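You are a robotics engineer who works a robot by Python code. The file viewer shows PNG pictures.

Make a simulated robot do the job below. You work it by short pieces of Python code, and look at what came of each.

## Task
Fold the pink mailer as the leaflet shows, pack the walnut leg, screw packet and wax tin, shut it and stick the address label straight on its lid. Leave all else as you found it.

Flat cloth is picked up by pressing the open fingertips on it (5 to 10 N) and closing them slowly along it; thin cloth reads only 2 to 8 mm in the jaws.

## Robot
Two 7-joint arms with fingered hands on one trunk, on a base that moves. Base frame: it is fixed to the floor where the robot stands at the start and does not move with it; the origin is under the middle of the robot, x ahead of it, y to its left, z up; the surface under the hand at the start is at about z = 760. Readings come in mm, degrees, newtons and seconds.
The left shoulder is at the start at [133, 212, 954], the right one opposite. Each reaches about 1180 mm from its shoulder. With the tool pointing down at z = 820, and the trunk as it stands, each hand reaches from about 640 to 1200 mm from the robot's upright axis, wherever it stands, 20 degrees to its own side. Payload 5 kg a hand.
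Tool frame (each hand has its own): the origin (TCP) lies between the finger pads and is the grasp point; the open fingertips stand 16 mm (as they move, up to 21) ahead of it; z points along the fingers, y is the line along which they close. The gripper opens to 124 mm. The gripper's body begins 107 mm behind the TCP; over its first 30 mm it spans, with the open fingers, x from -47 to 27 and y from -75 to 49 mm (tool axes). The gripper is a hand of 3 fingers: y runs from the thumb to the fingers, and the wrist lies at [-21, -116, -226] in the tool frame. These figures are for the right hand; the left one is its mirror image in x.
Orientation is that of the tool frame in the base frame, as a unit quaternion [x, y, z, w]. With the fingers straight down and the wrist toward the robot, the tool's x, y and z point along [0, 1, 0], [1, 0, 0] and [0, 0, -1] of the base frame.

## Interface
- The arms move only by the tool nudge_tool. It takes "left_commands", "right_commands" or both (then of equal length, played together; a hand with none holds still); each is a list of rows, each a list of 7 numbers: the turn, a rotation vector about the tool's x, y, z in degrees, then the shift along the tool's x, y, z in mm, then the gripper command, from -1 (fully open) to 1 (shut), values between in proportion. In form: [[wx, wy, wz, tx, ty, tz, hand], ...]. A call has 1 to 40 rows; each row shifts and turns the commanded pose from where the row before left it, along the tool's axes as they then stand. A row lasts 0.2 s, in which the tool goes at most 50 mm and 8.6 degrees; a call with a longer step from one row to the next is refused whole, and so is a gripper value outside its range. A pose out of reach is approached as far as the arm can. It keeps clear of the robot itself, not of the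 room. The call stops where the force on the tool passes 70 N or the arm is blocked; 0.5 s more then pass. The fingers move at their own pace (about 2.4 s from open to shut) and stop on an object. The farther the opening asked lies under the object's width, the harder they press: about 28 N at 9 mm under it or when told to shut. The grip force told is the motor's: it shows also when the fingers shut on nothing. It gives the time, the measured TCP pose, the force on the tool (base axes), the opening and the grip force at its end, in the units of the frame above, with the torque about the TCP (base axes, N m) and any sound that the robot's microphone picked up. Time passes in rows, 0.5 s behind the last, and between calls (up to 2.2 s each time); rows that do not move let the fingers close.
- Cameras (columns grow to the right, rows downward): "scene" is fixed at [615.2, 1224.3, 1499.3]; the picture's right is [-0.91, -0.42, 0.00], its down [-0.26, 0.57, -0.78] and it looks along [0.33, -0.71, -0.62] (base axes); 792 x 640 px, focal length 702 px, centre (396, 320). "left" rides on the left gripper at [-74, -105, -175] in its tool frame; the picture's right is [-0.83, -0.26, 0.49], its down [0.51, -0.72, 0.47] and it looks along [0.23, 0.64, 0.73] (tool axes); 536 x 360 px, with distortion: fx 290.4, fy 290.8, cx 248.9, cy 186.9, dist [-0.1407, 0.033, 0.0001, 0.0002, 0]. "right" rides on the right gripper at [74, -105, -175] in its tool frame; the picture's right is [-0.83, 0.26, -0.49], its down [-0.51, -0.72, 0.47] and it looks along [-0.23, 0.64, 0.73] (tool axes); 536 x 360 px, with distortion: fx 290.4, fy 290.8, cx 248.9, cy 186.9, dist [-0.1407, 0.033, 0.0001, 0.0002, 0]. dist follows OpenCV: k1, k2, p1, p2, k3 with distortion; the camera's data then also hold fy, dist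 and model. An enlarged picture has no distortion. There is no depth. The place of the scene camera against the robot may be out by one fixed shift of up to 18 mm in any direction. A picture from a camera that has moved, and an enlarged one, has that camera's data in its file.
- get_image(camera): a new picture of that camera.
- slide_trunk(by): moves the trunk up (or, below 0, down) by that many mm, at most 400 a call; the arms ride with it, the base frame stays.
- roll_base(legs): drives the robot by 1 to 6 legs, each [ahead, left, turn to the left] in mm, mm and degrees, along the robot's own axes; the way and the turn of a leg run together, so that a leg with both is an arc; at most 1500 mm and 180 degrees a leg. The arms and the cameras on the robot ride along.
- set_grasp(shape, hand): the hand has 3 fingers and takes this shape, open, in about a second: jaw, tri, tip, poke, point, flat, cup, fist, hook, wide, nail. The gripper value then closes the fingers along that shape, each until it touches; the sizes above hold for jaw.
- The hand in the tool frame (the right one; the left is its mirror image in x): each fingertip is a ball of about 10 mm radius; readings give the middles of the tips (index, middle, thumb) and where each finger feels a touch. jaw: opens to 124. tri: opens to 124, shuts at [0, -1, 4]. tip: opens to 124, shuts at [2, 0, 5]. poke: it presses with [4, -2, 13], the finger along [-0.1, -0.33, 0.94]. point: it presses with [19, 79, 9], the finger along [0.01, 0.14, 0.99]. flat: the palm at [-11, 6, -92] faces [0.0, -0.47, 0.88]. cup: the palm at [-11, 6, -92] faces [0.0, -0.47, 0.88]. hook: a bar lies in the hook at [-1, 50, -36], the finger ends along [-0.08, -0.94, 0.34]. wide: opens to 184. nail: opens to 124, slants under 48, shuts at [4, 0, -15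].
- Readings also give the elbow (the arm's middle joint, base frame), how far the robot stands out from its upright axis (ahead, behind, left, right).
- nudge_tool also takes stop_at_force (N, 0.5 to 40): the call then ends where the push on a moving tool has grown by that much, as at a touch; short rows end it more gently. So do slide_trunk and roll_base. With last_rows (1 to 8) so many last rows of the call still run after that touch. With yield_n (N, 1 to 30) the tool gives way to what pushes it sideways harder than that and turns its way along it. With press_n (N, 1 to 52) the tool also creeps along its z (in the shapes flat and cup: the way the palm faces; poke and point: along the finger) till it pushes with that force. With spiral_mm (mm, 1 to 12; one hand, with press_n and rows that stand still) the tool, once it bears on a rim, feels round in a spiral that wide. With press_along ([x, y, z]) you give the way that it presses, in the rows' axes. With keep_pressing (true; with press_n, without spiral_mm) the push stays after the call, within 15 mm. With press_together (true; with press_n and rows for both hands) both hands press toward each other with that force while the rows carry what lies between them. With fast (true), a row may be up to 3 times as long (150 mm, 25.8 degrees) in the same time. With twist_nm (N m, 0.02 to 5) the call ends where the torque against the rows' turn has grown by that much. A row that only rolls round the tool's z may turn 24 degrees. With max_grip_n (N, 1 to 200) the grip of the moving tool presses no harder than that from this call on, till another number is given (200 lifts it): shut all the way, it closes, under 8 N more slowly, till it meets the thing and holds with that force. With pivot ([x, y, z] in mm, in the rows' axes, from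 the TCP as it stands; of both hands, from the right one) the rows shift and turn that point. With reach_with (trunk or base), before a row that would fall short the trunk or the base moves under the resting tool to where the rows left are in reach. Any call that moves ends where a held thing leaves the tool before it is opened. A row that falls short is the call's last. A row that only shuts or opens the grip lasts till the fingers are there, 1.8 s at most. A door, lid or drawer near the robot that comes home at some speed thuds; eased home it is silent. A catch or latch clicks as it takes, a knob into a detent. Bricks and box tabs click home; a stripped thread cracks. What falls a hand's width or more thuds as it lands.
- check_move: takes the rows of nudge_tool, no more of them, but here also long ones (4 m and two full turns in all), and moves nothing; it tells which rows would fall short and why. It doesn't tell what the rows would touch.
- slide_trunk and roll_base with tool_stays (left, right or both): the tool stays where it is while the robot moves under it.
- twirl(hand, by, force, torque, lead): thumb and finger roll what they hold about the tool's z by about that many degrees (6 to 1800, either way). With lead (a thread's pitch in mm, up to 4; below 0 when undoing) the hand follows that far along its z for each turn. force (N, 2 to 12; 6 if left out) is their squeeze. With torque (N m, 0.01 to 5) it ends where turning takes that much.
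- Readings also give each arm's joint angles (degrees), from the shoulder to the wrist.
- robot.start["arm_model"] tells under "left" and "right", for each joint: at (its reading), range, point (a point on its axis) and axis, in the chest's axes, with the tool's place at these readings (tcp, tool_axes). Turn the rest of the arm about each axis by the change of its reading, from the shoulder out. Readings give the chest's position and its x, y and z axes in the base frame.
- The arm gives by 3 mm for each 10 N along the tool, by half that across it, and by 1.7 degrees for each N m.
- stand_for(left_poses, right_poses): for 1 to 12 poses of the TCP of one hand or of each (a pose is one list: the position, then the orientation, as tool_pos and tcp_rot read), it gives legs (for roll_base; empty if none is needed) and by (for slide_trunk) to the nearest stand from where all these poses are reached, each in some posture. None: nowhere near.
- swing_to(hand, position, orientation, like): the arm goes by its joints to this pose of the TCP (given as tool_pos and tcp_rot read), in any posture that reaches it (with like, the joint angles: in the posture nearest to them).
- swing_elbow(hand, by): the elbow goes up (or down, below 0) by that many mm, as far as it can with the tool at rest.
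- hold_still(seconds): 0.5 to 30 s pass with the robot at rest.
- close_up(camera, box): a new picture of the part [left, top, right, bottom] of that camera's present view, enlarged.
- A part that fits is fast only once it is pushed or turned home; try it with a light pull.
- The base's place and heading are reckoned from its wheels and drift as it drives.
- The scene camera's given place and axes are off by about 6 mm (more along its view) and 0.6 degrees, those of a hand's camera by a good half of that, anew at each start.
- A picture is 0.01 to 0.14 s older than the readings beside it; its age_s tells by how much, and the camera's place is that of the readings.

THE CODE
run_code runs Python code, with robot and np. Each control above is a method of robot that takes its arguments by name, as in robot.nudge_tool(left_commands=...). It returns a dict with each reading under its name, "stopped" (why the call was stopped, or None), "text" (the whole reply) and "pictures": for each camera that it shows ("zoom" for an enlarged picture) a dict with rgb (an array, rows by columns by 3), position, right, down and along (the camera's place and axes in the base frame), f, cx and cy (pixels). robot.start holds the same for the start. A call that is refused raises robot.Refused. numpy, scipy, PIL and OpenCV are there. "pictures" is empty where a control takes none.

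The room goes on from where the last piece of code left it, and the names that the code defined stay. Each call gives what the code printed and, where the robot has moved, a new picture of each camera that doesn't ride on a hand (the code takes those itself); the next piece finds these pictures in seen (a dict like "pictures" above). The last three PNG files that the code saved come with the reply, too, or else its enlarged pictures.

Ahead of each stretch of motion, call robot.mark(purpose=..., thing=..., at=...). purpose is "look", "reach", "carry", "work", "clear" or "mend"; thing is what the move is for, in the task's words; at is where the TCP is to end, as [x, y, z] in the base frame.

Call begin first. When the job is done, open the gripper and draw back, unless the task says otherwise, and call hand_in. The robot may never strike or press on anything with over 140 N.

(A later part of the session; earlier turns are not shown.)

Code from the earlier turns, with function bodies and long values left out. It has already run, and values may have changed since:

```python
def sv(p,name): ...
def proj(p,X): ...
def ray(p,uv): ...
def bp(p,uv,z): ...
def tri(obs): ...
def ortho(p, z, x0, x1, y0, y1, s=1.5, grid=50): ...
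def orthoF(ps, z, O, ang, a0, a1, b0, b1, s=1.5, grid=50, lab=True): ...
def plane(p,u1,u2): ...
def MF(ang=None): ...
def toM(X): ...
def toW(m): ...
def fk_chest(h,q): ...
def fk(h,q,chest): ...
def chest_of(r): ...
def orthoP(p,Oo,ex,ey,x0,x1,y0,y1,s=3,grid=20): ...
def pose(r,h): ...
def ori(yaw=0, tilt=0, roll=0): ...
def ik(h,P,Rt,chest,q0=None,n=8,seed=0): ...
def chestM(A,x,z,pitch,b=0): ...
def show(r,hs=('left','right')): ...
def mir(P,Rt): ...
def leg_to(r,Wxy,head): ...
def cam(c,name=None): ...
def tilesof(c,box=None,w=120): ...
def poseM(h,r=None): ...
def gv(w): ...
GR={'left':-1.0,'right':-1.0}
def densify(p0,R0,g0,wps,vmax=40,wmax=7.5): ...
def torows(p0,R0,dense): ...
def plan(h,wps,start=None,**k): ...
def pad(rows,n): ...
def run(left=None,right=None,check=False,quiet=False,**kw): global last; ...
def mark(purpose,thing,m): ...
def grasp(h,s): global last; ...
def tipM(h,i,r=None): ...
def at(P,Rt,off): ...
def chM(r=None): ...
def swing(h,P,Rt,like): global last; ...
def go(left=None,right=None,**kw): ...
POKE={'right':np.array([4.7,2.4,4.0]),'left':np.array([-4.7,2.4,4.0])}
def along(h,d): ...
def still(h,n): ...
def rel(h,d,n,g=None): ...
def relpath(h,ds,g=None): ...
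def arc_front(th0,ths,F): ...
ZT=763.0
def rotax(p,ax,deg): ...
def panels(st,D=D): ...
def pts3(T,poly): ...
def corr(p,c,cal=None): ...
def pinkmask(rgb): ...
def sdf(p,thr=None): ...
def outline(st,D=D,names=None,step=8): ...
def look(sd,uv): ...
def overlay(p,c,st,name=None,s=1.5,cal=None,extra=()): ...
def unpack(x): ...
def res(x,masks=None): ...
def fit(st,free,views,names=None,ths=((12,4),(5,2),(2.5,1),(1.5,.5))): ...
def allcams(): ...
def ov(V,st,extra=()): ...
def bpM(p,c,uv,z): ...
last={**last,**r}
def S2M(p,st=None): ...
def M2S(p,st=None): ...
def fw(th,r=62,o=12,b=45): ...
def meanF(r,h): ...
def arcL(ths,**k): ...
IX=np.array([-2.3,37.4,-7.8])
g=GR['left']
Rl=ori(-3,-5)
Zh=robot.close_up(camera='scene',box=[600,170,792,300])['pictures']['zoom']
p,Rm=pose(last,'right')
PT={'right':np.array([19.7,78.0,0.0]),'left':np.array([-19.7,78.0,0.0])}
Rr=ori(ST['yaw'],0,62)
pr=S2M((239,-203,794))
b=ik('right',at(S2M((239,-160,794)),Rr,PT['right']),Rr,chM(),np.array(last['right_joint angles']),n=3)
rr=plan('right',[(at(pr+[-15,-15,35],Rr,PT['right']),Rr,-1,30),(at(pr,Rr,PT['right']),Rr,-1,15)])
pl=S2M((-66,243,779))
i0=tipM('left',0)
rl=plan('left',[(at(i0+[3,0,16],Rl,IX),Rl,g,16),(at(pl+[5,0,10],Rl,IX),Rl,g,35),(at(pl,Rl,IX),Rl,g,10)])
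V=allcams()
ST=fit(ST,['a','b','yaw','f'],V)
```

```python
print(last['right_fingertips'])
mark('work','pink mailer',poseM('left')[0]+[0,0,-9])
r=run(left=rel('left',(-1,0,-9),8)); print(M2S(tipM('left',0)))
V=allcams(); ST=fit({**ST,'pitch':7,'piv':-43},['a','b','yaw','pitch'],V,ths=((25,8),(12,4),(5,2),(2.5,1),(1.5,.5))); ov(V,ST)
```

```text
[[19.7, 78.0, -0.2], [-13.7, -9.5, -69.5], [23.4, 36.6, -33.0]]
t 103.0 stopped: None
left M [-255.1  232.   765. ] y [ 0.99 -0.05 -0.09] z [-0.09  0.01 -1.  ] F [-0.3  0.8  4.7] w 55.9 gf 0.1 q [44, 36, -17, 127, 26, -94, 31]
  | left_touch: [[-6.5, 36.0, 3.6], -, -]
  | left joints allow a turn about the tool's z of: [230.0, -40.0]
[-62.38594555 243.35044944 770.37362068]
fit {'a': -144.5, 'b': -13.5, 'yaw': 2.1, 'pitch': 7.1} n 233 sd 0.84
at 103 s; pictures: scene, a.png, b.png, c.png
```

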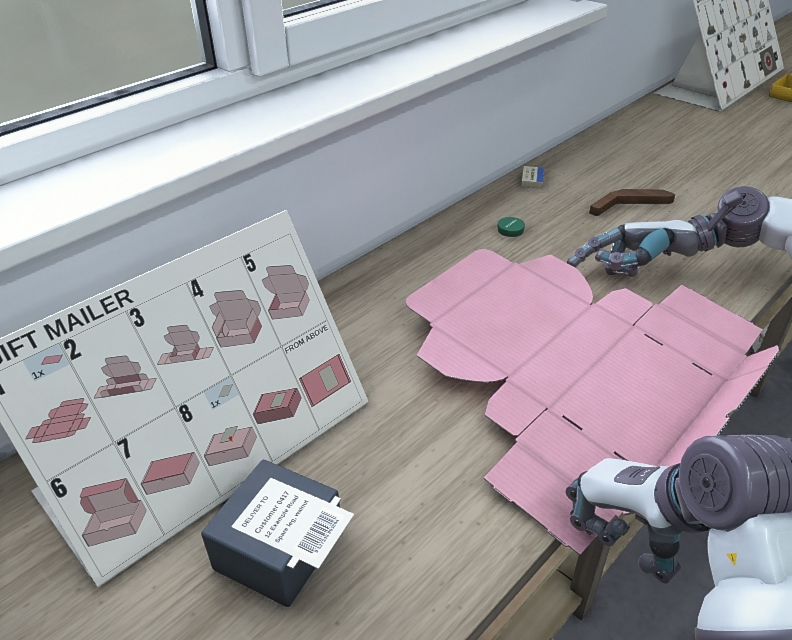

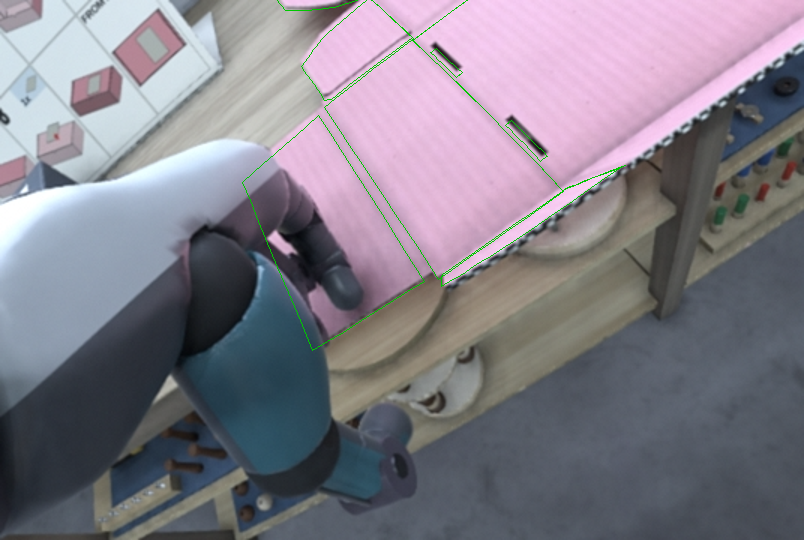

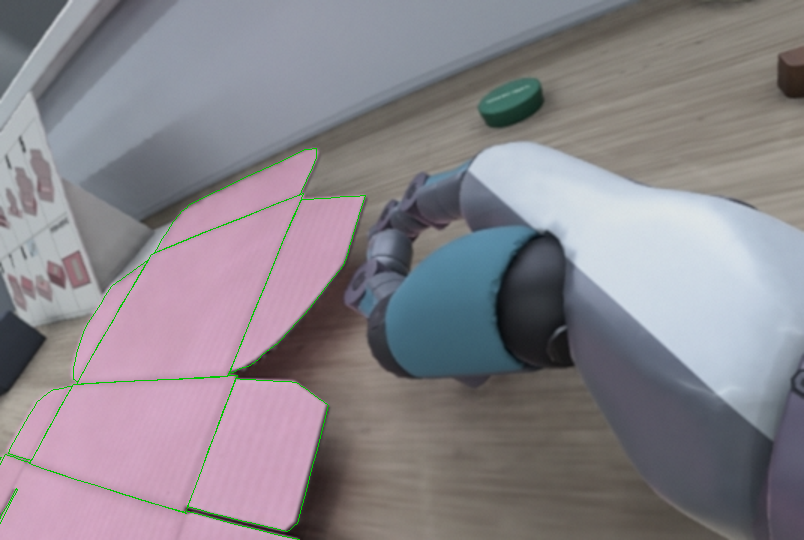

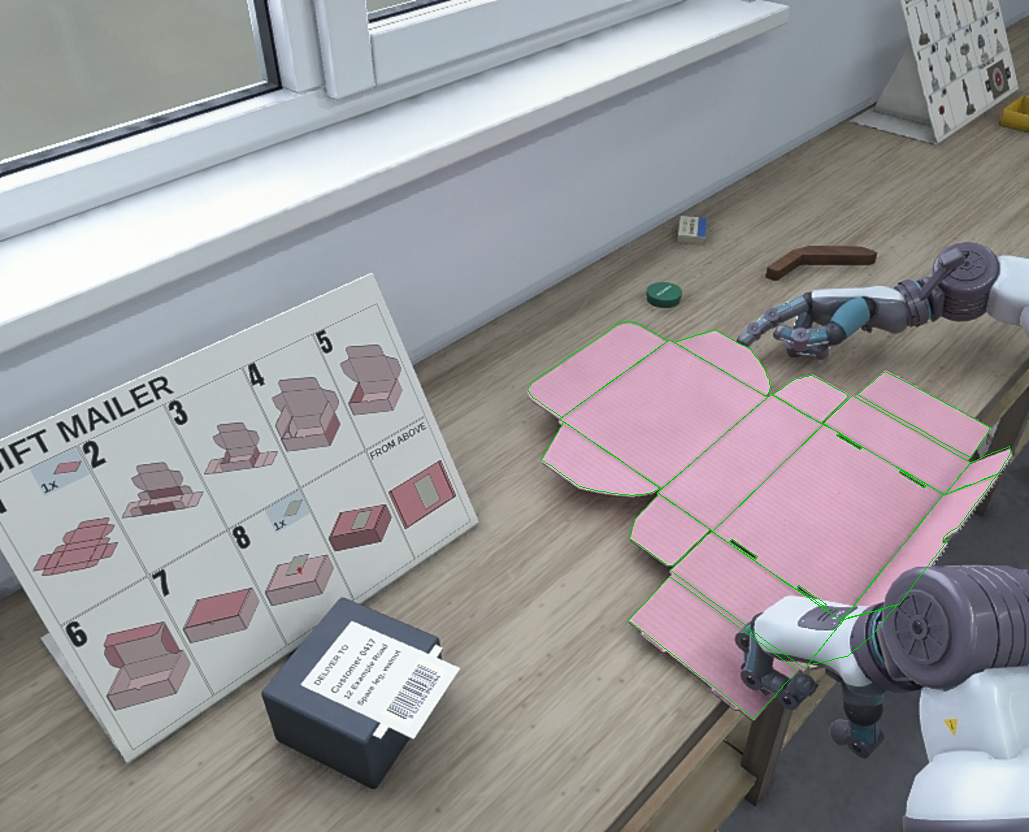

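```python
r=run(left=rel('left',(-0.3,0,-2.6),4))
V=allcams(); ST=fit({**ST,'pitch':12},['a','b','yaw','pitch'],V,ths=((25,8),(12,4),(5,2),(2.5,1),(1.5,.5)))
h=ZT-3+282*np.tan(np.radians(ST['pitch'])); print('flap underside',h)
if h>814:
    mark('reach','pink mailer',at(S2M((238,-160,794)),Rr,PT['right']))
    go(right=plan('right',[(at(S2M((238,-160,794)),Rr,PT['right']),Rr,-1,12)])); print(M2S(tipM('right',0)))
V=allcams(); ov(V,ST)
```

```text
t 104.1 stopped: None
left M [-255.8  233.7  762.3] y [ 0.99 -0.05 -0.09] z [-0.09  0.01 -1.  ] F [1.2 0.2 3.6] w 55.8 gf 0.0 q [44, 36, -17, 127, 26, -93, 31]
  | left_touch: [[-5.9, 35.6, 4.1], -, -]
  | left joints allow a turn about the tool's z of: [230.0, -40.0]
fit {'a': -145.4, 'b': -11.9, 'yaw': 2.1, 'pitch': 12.0} n 229 sd 0.79
flap underside 819.9409503909462
t 105.3 stopped: None
right M [  20.8 -175.   776.7] y [1.   0.03 0.  ] z [-0.02  0.88 -0.47] F [-0.2  0.5  0.5] w 119.0 gf 0.2 q [75, 41, -48, 71, 114, -36, 6]
  | left_touch: [[-5.6, 34.6, 3.1], -, -]
  | right joints allow a turn about the tool's z of: [130.0, -70.0]
[ 238.12892927 -160.72347024  794.4788311 ]
at 105 s; pictures: scene, a.png, b.png, c.png
```

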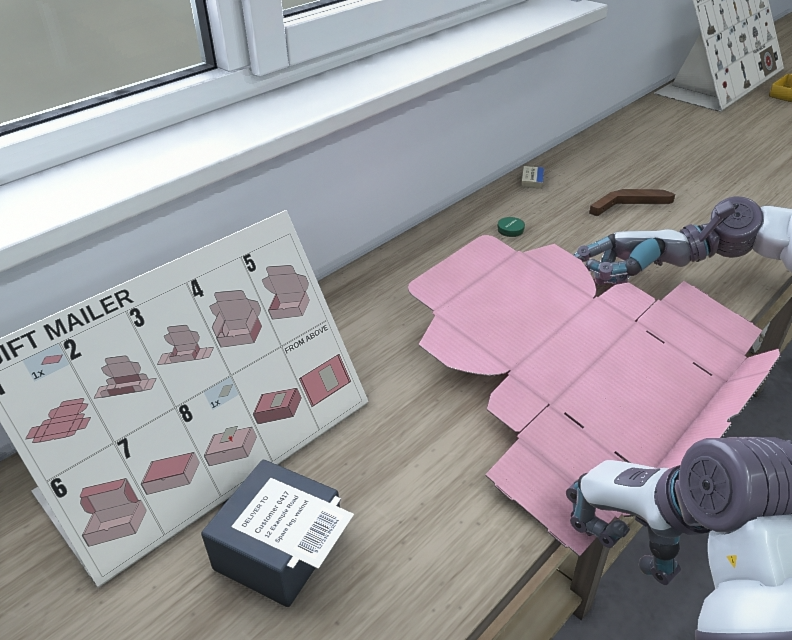

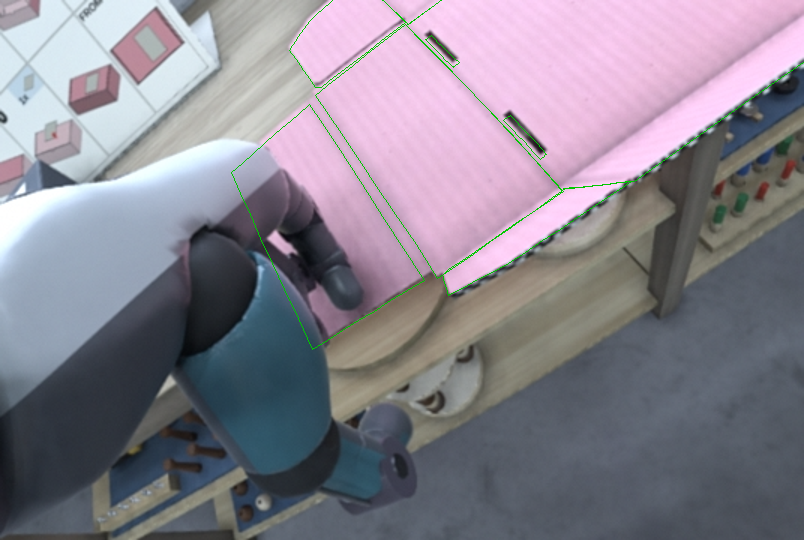

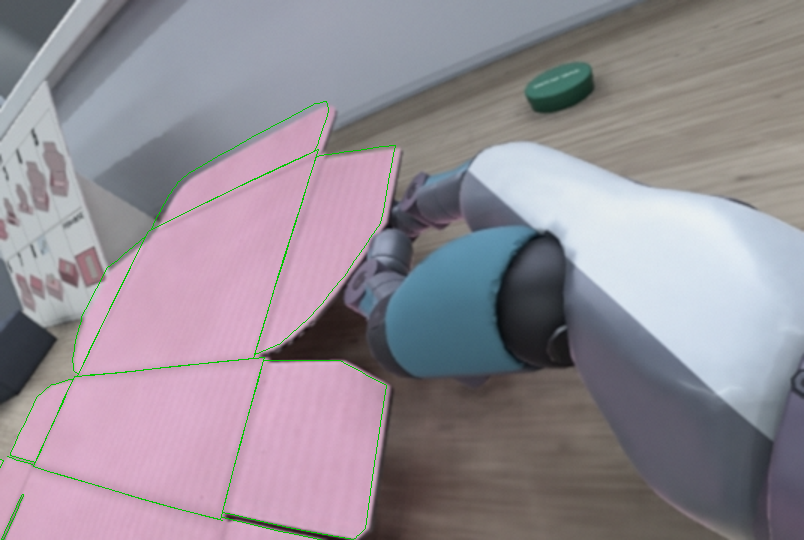

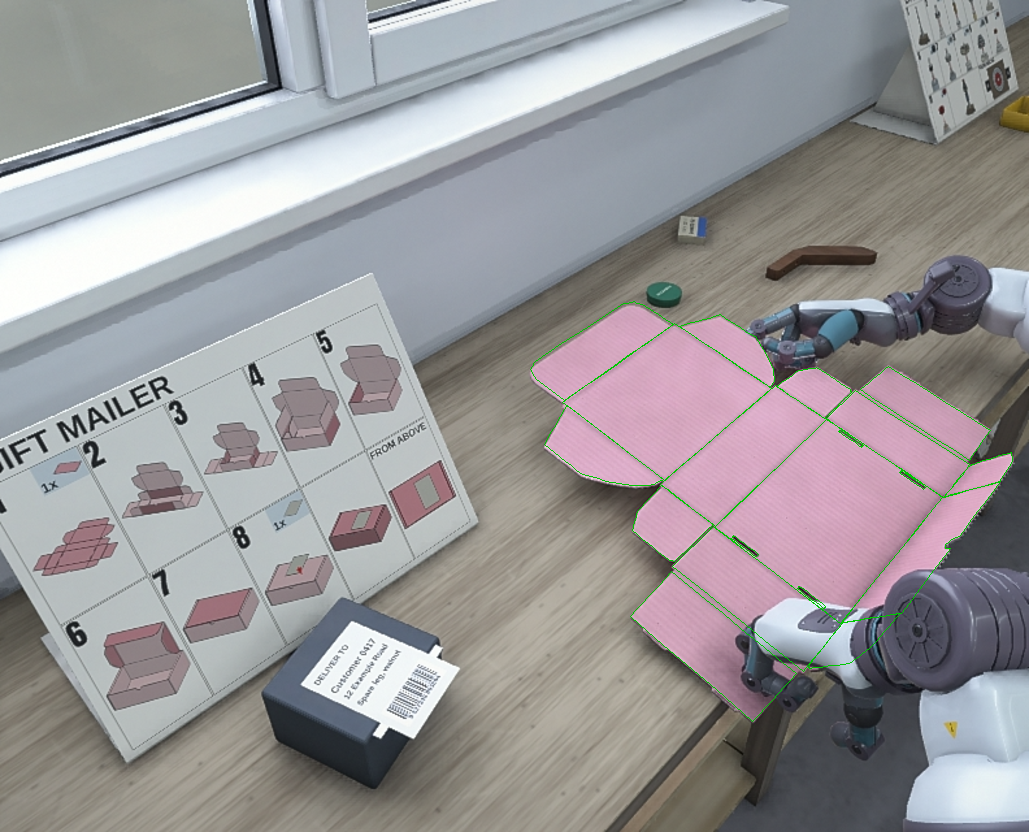

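```python
Rr=ori(ST['yaw'],0,70)
mark('work','pink mailer',at(S2M((238,-158,806)),Rr,PT['right']))
go(right=plan('right',[(at(S2M((238,-158,806)),Rr,PT['right']),Rr,-1,5)],wmax=3)); print(M2S(tipM('right',0)))
Rl=ori(-60,20)
mark('reach','pink mailer',at(S2M((10,60,775)),Rl,POKE['left']))
p0=poseM('left')[0]
go(left=plan('left',[(p0+[0,0,8],None,g,4),(p0+[10,0,60],ori(-10,0),g,30),(at(S2M((-10,150,865)),ori(-45,15),POKE['left']),ori(-45,15),g,35)]))
grasp('left','poke')
V=allcams(); ST=fit(ST,['a','b','yaw','pitch'],V); ov(V,ST)
```

```text
t 106.4 stopped: None
right M [  21.2 -172.4  787.4] y [ 1.    0.03 -0.  ] z [-0.03  0.94 -0.34] F [-0.8  0.5 -0.3] w 119.0 gf 0.1 q [72, 38, -42, 68, 121, -40, 2]
  | left_touch: [[-5.7, 35.6, 4.0], -, -]
  | right joints allow a turn about the tool's z of: [130.0, -60.0]
[ 238.66199795 -160.14076371  805.88373448]
t 108.9 stopped: None
left M [-159.7  142.6  865.7] y [ 0.69 -0.68  0.25] z [ 0.18 -0.18 -0.97] F [ 0.5 -0.3 -1.3] w 55.8 gf 0.1 q [57, 35, -19, 117, 56, -72, -7]
  | right_touch: [[28.3, 71.3, -26.1], -, -]
  | left joints allow a turn about the tool's z of: [190.0, -90.0]
left poke [[-5.9, -7.4, 0.1], [12.9, -4.0, -53.8], [-22.8, 5.6, -43.6]] 0.0
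fit {'a': -147.4, 'b': -11.3, 'yaw': 2.4, 'pitch': 12.1} n 273 sd 0.74
at 111 s; pictures: scene, a.png, b.png, c.png
```

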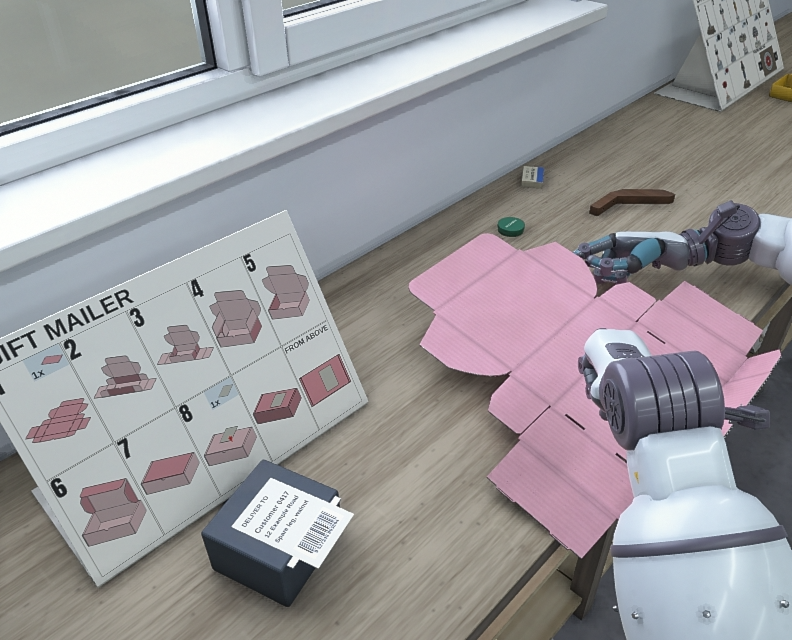

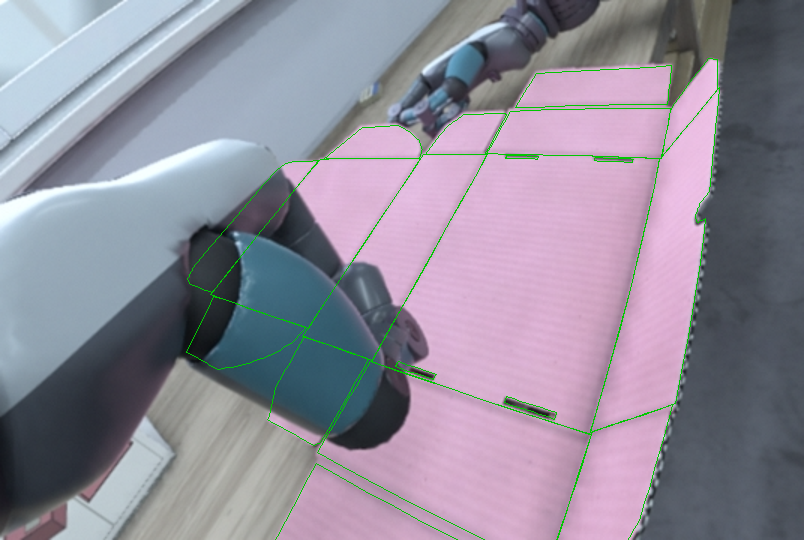

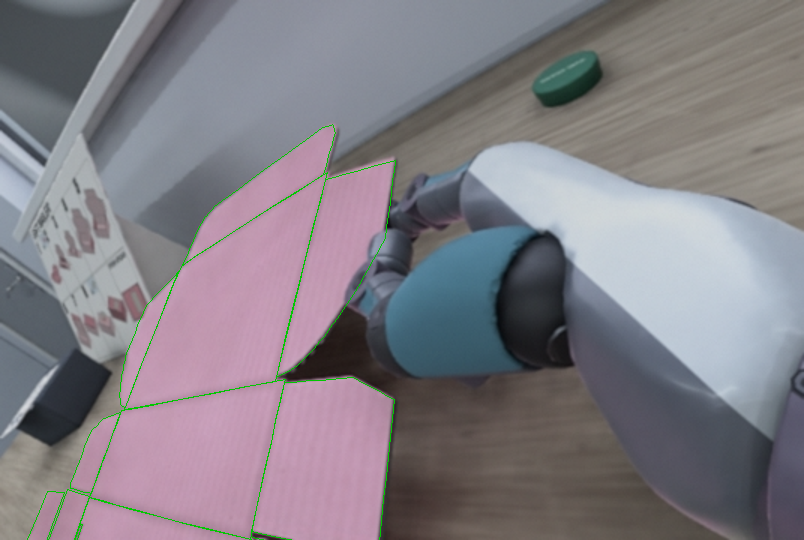

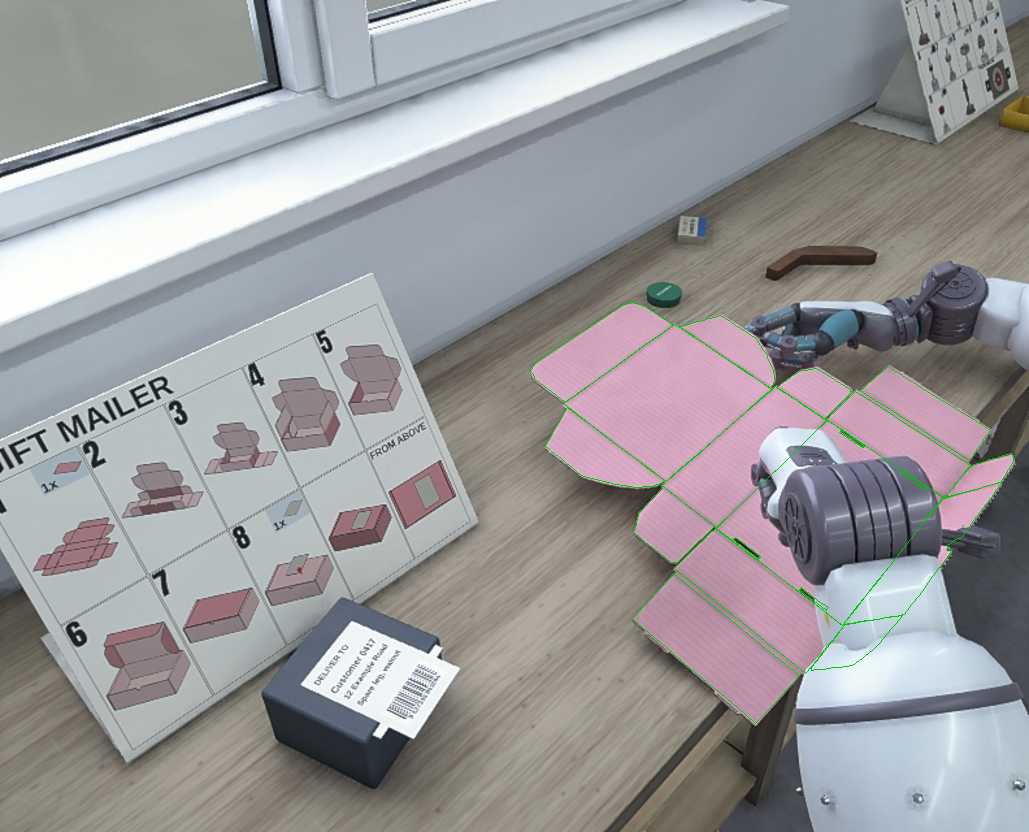

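```python
pl=S2M((12,30,790))
mark('work','pink mailer',at(S2M((12,30,772)),Rl,POKE['left']))
go(left=plan('left',[(at(pl+[0,10,25],Rl,POKE['left']),Rl,-1,35),(at(pl,Rl,POKE['left']),Rl,-1,13)]))
r=run(left=still('left',10),press_n=15,press_along=along('left',(0,0,-1)),keep_pressing=True); print(M2S(tipM('left',0)),last['left_fingertips'])
V=allcams(); ST=fit({**ST,'pitch':0,'k':22},['a','b','yaw','k','lid','dR'],V); ov(V,ST)
```

```text
t 112.4 stopped: None
left M [-134.5   25.   793.6] y [ 0.47 -0.81  0.35] z [ 0.17 -0.3  -0.94] F [0.7 0.8 0.4] w 0.0 gf 0.1 q [59, 26, -28, 105, 62, -63, -26]
  | right_touch: [[28.7, 69.9, -24.4], -, -]
  | left joints allow a turn about the tool's z of: [170.0, -140.0]
t 114.9 stopped: None
left M [-136.4   26.4  773.4] y [ 0.46 -0.81  0.35] z [ 0.17 -0.31 -0.94] F [-2.9  4.6 10.9] w 0.0 gf 0.1 q [58, 26, -28, 104, 63, -61, -28]
  | left_mean force: [-0.39, 2.37, 8.2]
  | left_still pressing with: 15
  | left_touch: [[-6.4, 15.5, 17.4], -, -]
  | right_mean force: [-0.16, -0.36, -1.55]
  | right_touch: [[27.5, 70.5, -23.4], -, -]
  | left joints allow a turn about the tool's z of: [170.0, -150.0]
[ 15.20173446  23.18370283 771.70205077] [[-4.1, 12.2, 6.4], [13.4, -5.1, -56.5], [-11.8, -1.9, -45.6]]
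fit {'a': -146.1, 'b': -14.1, 'yaw': 3.0, 'k': 12.0, 'lid': 6.5, 'dR': 14.7} n 298 sd 0.82
at 115 s; pictures: scene, a.png, b.png, c.png
```

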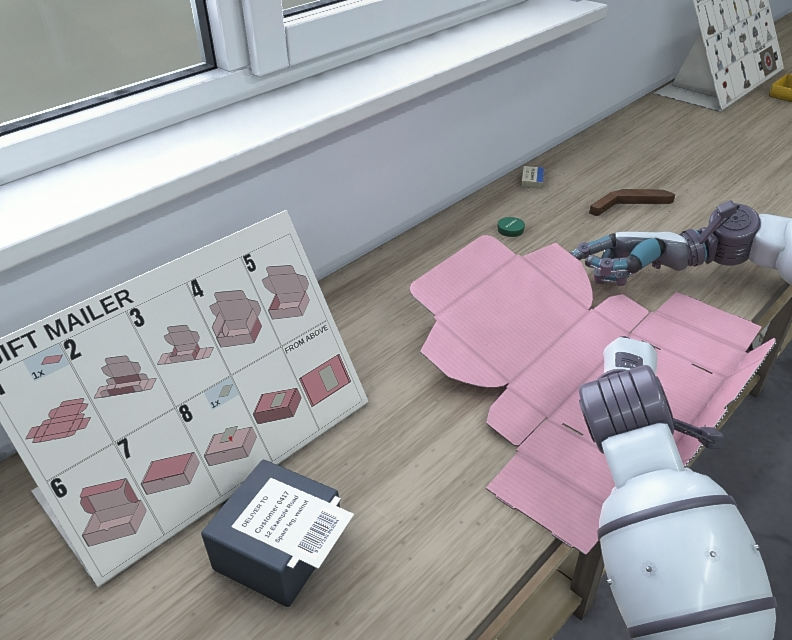

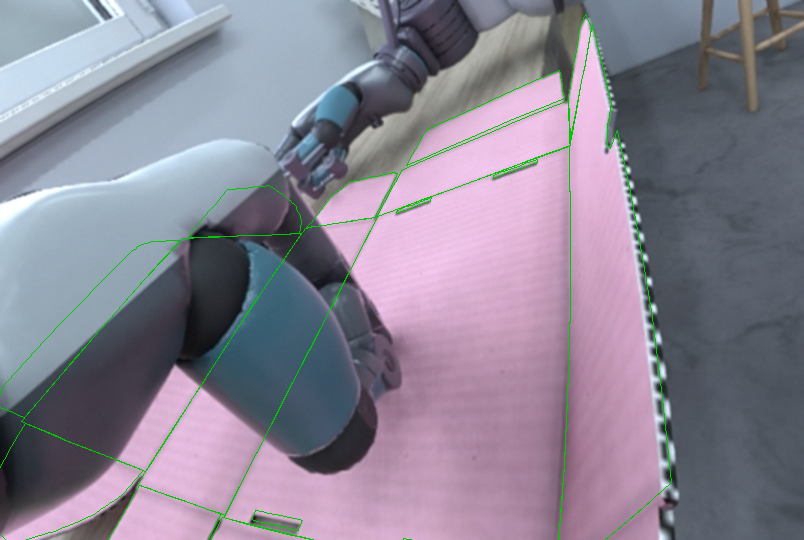

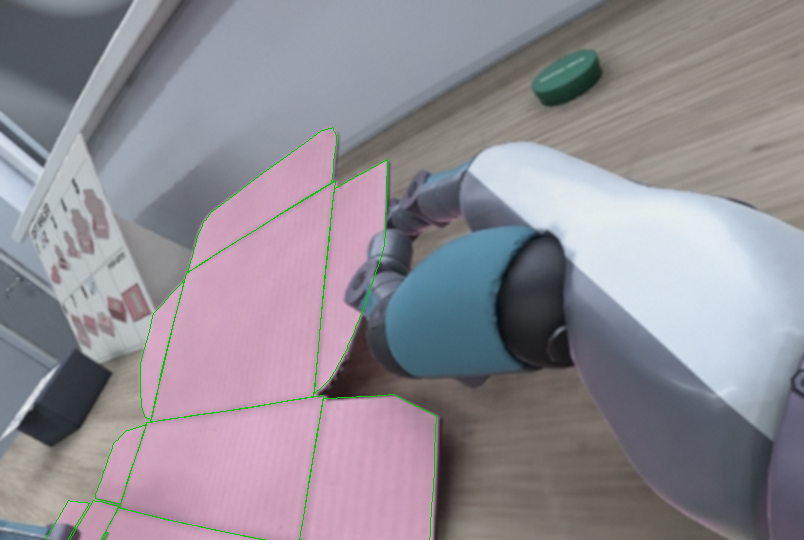

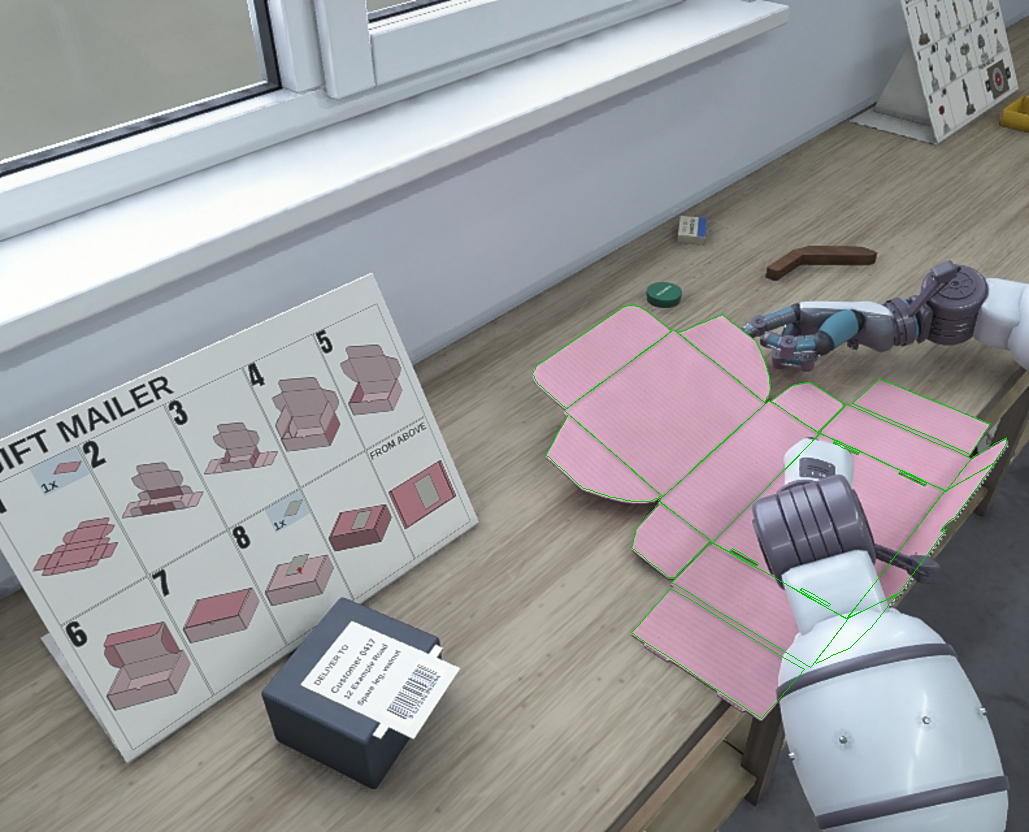

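```python
def bk(phi,b,rho=164):
    t=np.radians(phi); return S2M((79.5+rho*np.cos(t),b,763+rho*np.sin(t)))
def arcR(seq,**k):
    wp=[]
    for phi,b,roll in seq:
        Rt=ori(ST['yaw'],0,roll); wp.append((at(bk(phi,b),Rt,PT['right']),Rt,-1,25))
    r=go(right=plan('right',wp)+still('right',3),quiet=True,**k)
    print(seq[-1],r['stopped'],M2S(tipM('right',0)).round(1),meanF(r,'right'),meanF(r,'left'),[l for l in r['text'].split('\n') if 'touch' in l or 'sound' in l])
mark('work','pink mailer',bk(93,-140))
arcR([(18,-157,73),(22,-156,76),(27,-155,79),(33,-154,82),(40,-152,85),(48,-148,87)])
V=allcams(); ST=fit({**ST,'k':46},['a','b','yaw','k','lid','dR'],V,ths=((25,8),(12,4),(5,2),(2.5,1),(1.5,.5))); ov(V,ST)
```

```text
(48, -148, 87) None [ 187.4 -149.8  885.5] [ 0.2 -0.5 -1.9] [ 3.2 -3.3 17.7] ['left_touch: [[-13.4, -0.2, 12.8], -, -]', 'right_touch: [[24.9, 72.1, 1.5], -, -]']
fit {'a': -160.5, 'b': -2.6, 'yaw': 2.3, 'k': 37.7, 'lid': 10.0, 'dR': 15.7} n 303 sd 0.75
at 117 s; pictures: scene, a.png, b.png, c.png
```

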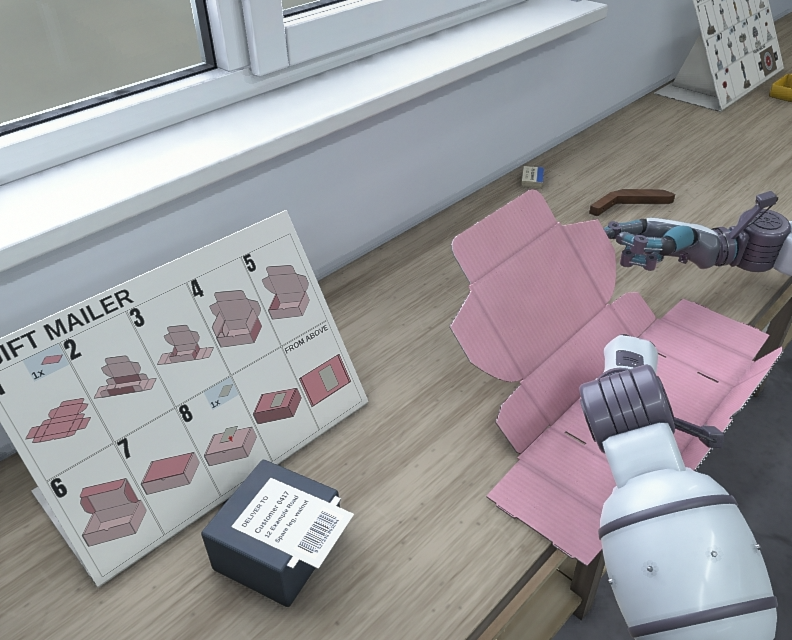

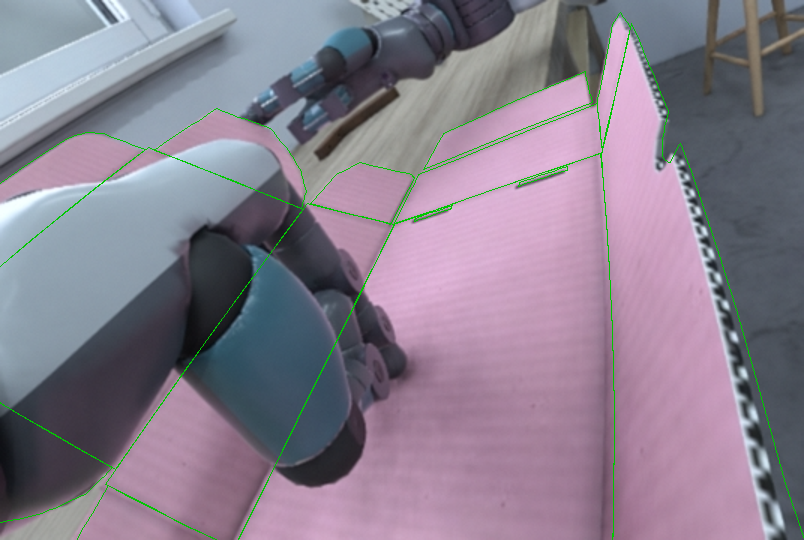

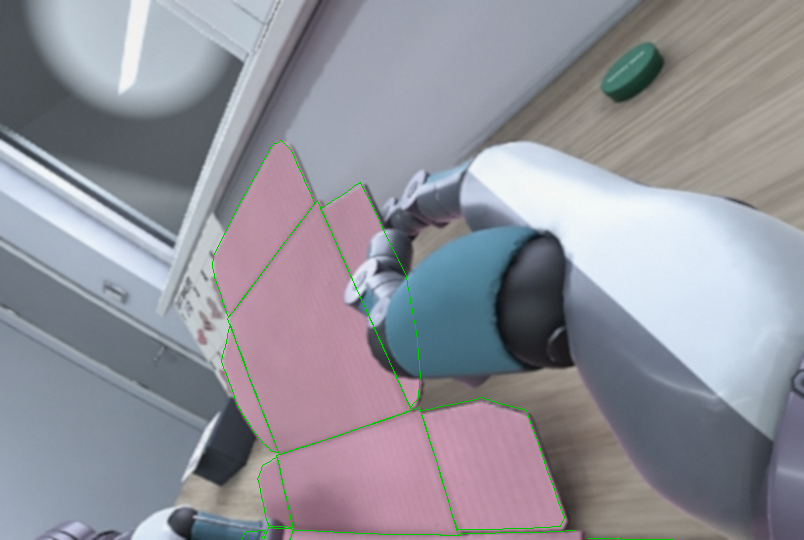

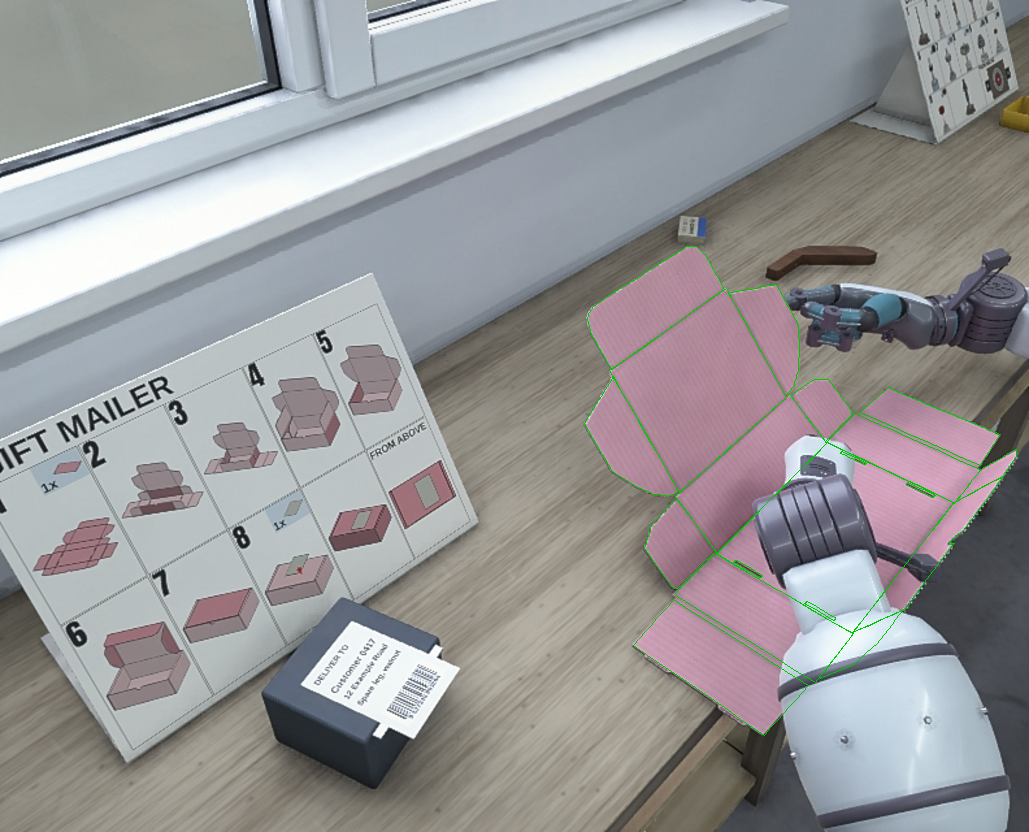

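```python
print(last['left_fingertips'],M2S(tipM('left',0)),M2S(tipM('right',0)))
arcR([(50,-146,88),(58,-143,90),(66,-142,90),(74,-142,90),(81,-142,90),(87,-142,90)])
V=allcams(); ST=fit({**ST,'k':78},['a','b','yaw','k','lid','dR'],V,ths=((25,8),(12,4),(5,2),(2.5,1),(1.5,.5))); ov(V,ST); print(last['left_fingertips'])
```

```text
[[-6.6, -3.2, 3.2], [13.4, -5.1, -56.5], [-9.3, -4.1, -49.7]] [ 19.91866096  23.34885788 771.89720224] [ 203.15973436 -159.54303066  885.4776337 ]
(87, -142, 90) None [  86.8 -140.   923.9] [ 0.9 -1.2  0.4] [-5.7  1.9 14.1] ['left_touch: [[-7.8, 2.8, 13.4], -, -]', 'right_touch: [[18.3, 68.3, 1.9], -, -]']
fit {'a': -158.3, 'b': -1.2, 'yaw': 2.1, 'k': 88.8, 'lid': 2.9, 'dR': 10.9} n 212 sd 0.86
[[-5.1, -2.6, 2.7], [13.4, -5.1, -56.5], [-7.4, -5.8, -48.4]]
at 120 s; pictures: scene, a.png, b.png, c.png
```

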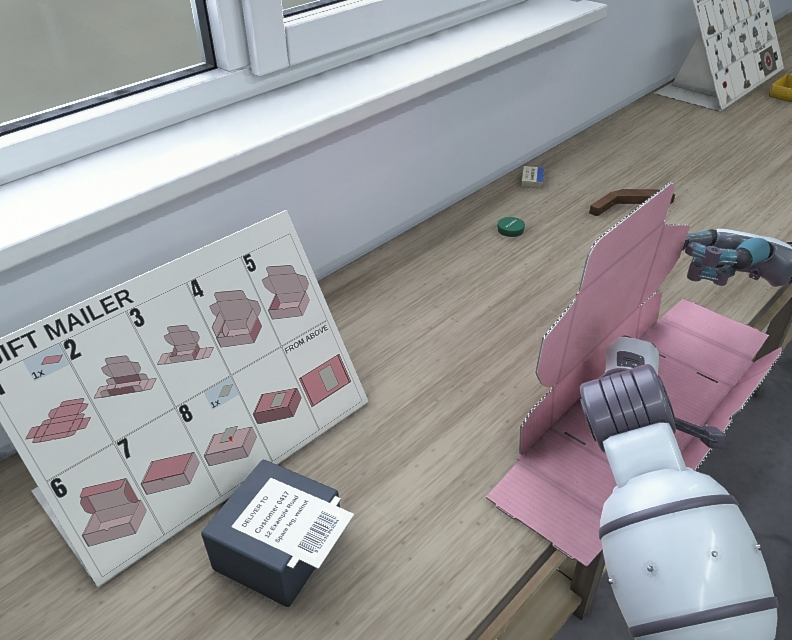

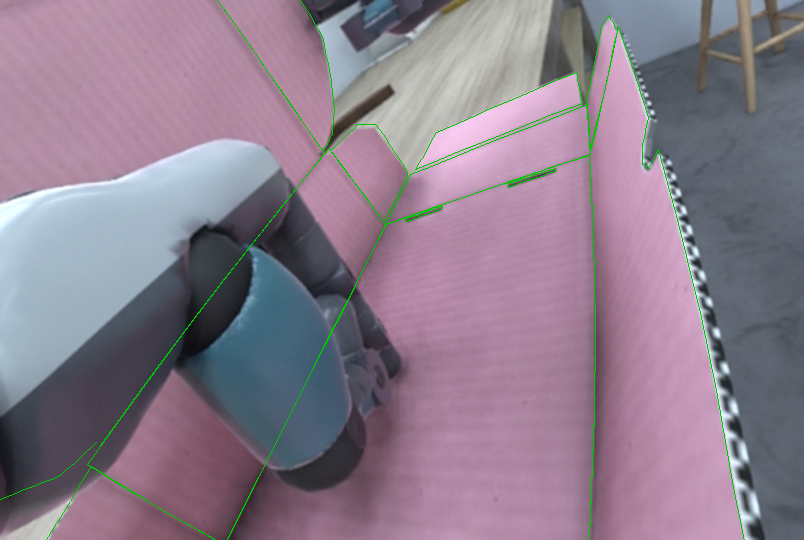

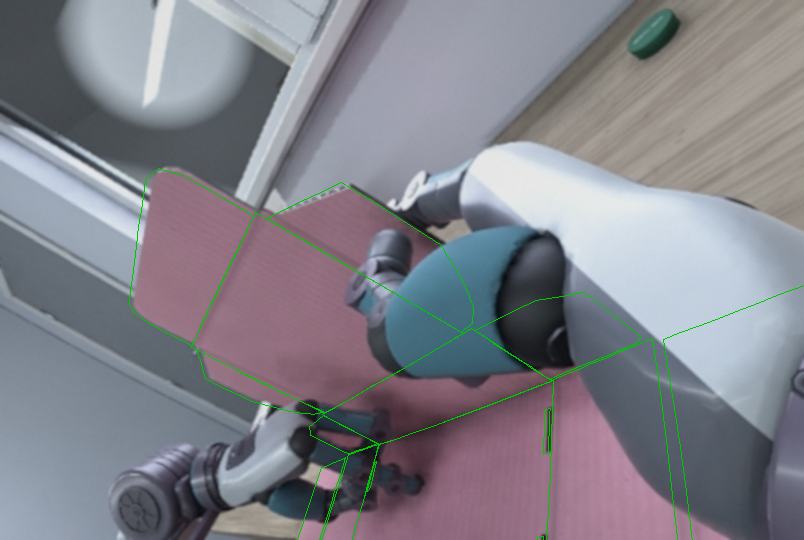

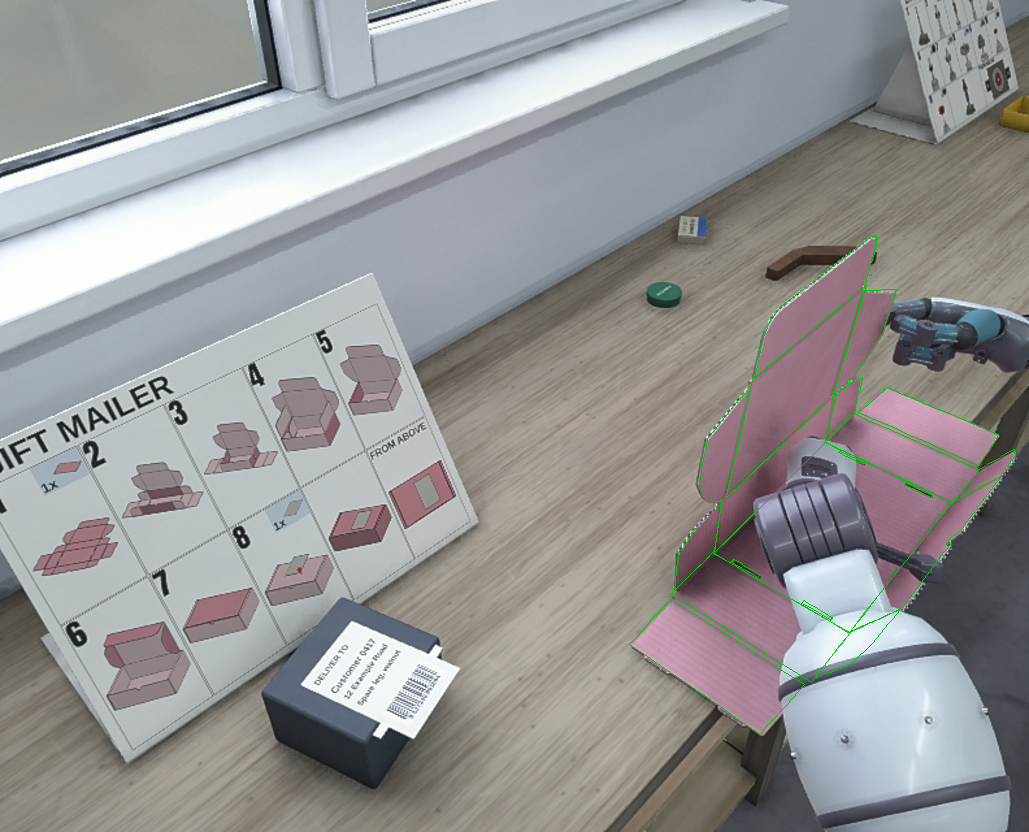

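```python
mark('work','pink mailer',bk(38,-150))
arcR([(80,-142,90),(71,-142,90),(62,-143,90),(53,-145,88),(45,-148,86),(39,-150,84)])
V=allcams(); ST=fit({**ST,'k':42,'lid':0,'dR':3},['a','b','yaw','k','lid','dR'],V,ths=((25,8),(12,4),(5,2),(2.5,1),(1.5,.5))); ov(V,ST); print(last['left_fingertips'])
```

```text
(39, -150, 84) None [ 207.  -150.2  865.9] [ 0.2 -0.  -0.4] [-4.   4.3 15.5] ['left_touch: [[-7.7, 6.0, 15.0], -, -]', 'right_touch: [[26.0, 61.5, -33.2], -, -]']
fit {'a': -158.6, 'b': -4.1, 'yaw': 2.1, 'k': 38.0, 'lid': 4.6, 'dR': 9.3} n 277 sd 0.79
[[-4.3, 1.8, 4.1], [13.4, -5.1, -56.5], [-9.4, -3.7, -49.7]]
at 123 s; pictures: scene, a.png, b.png, c.png
```

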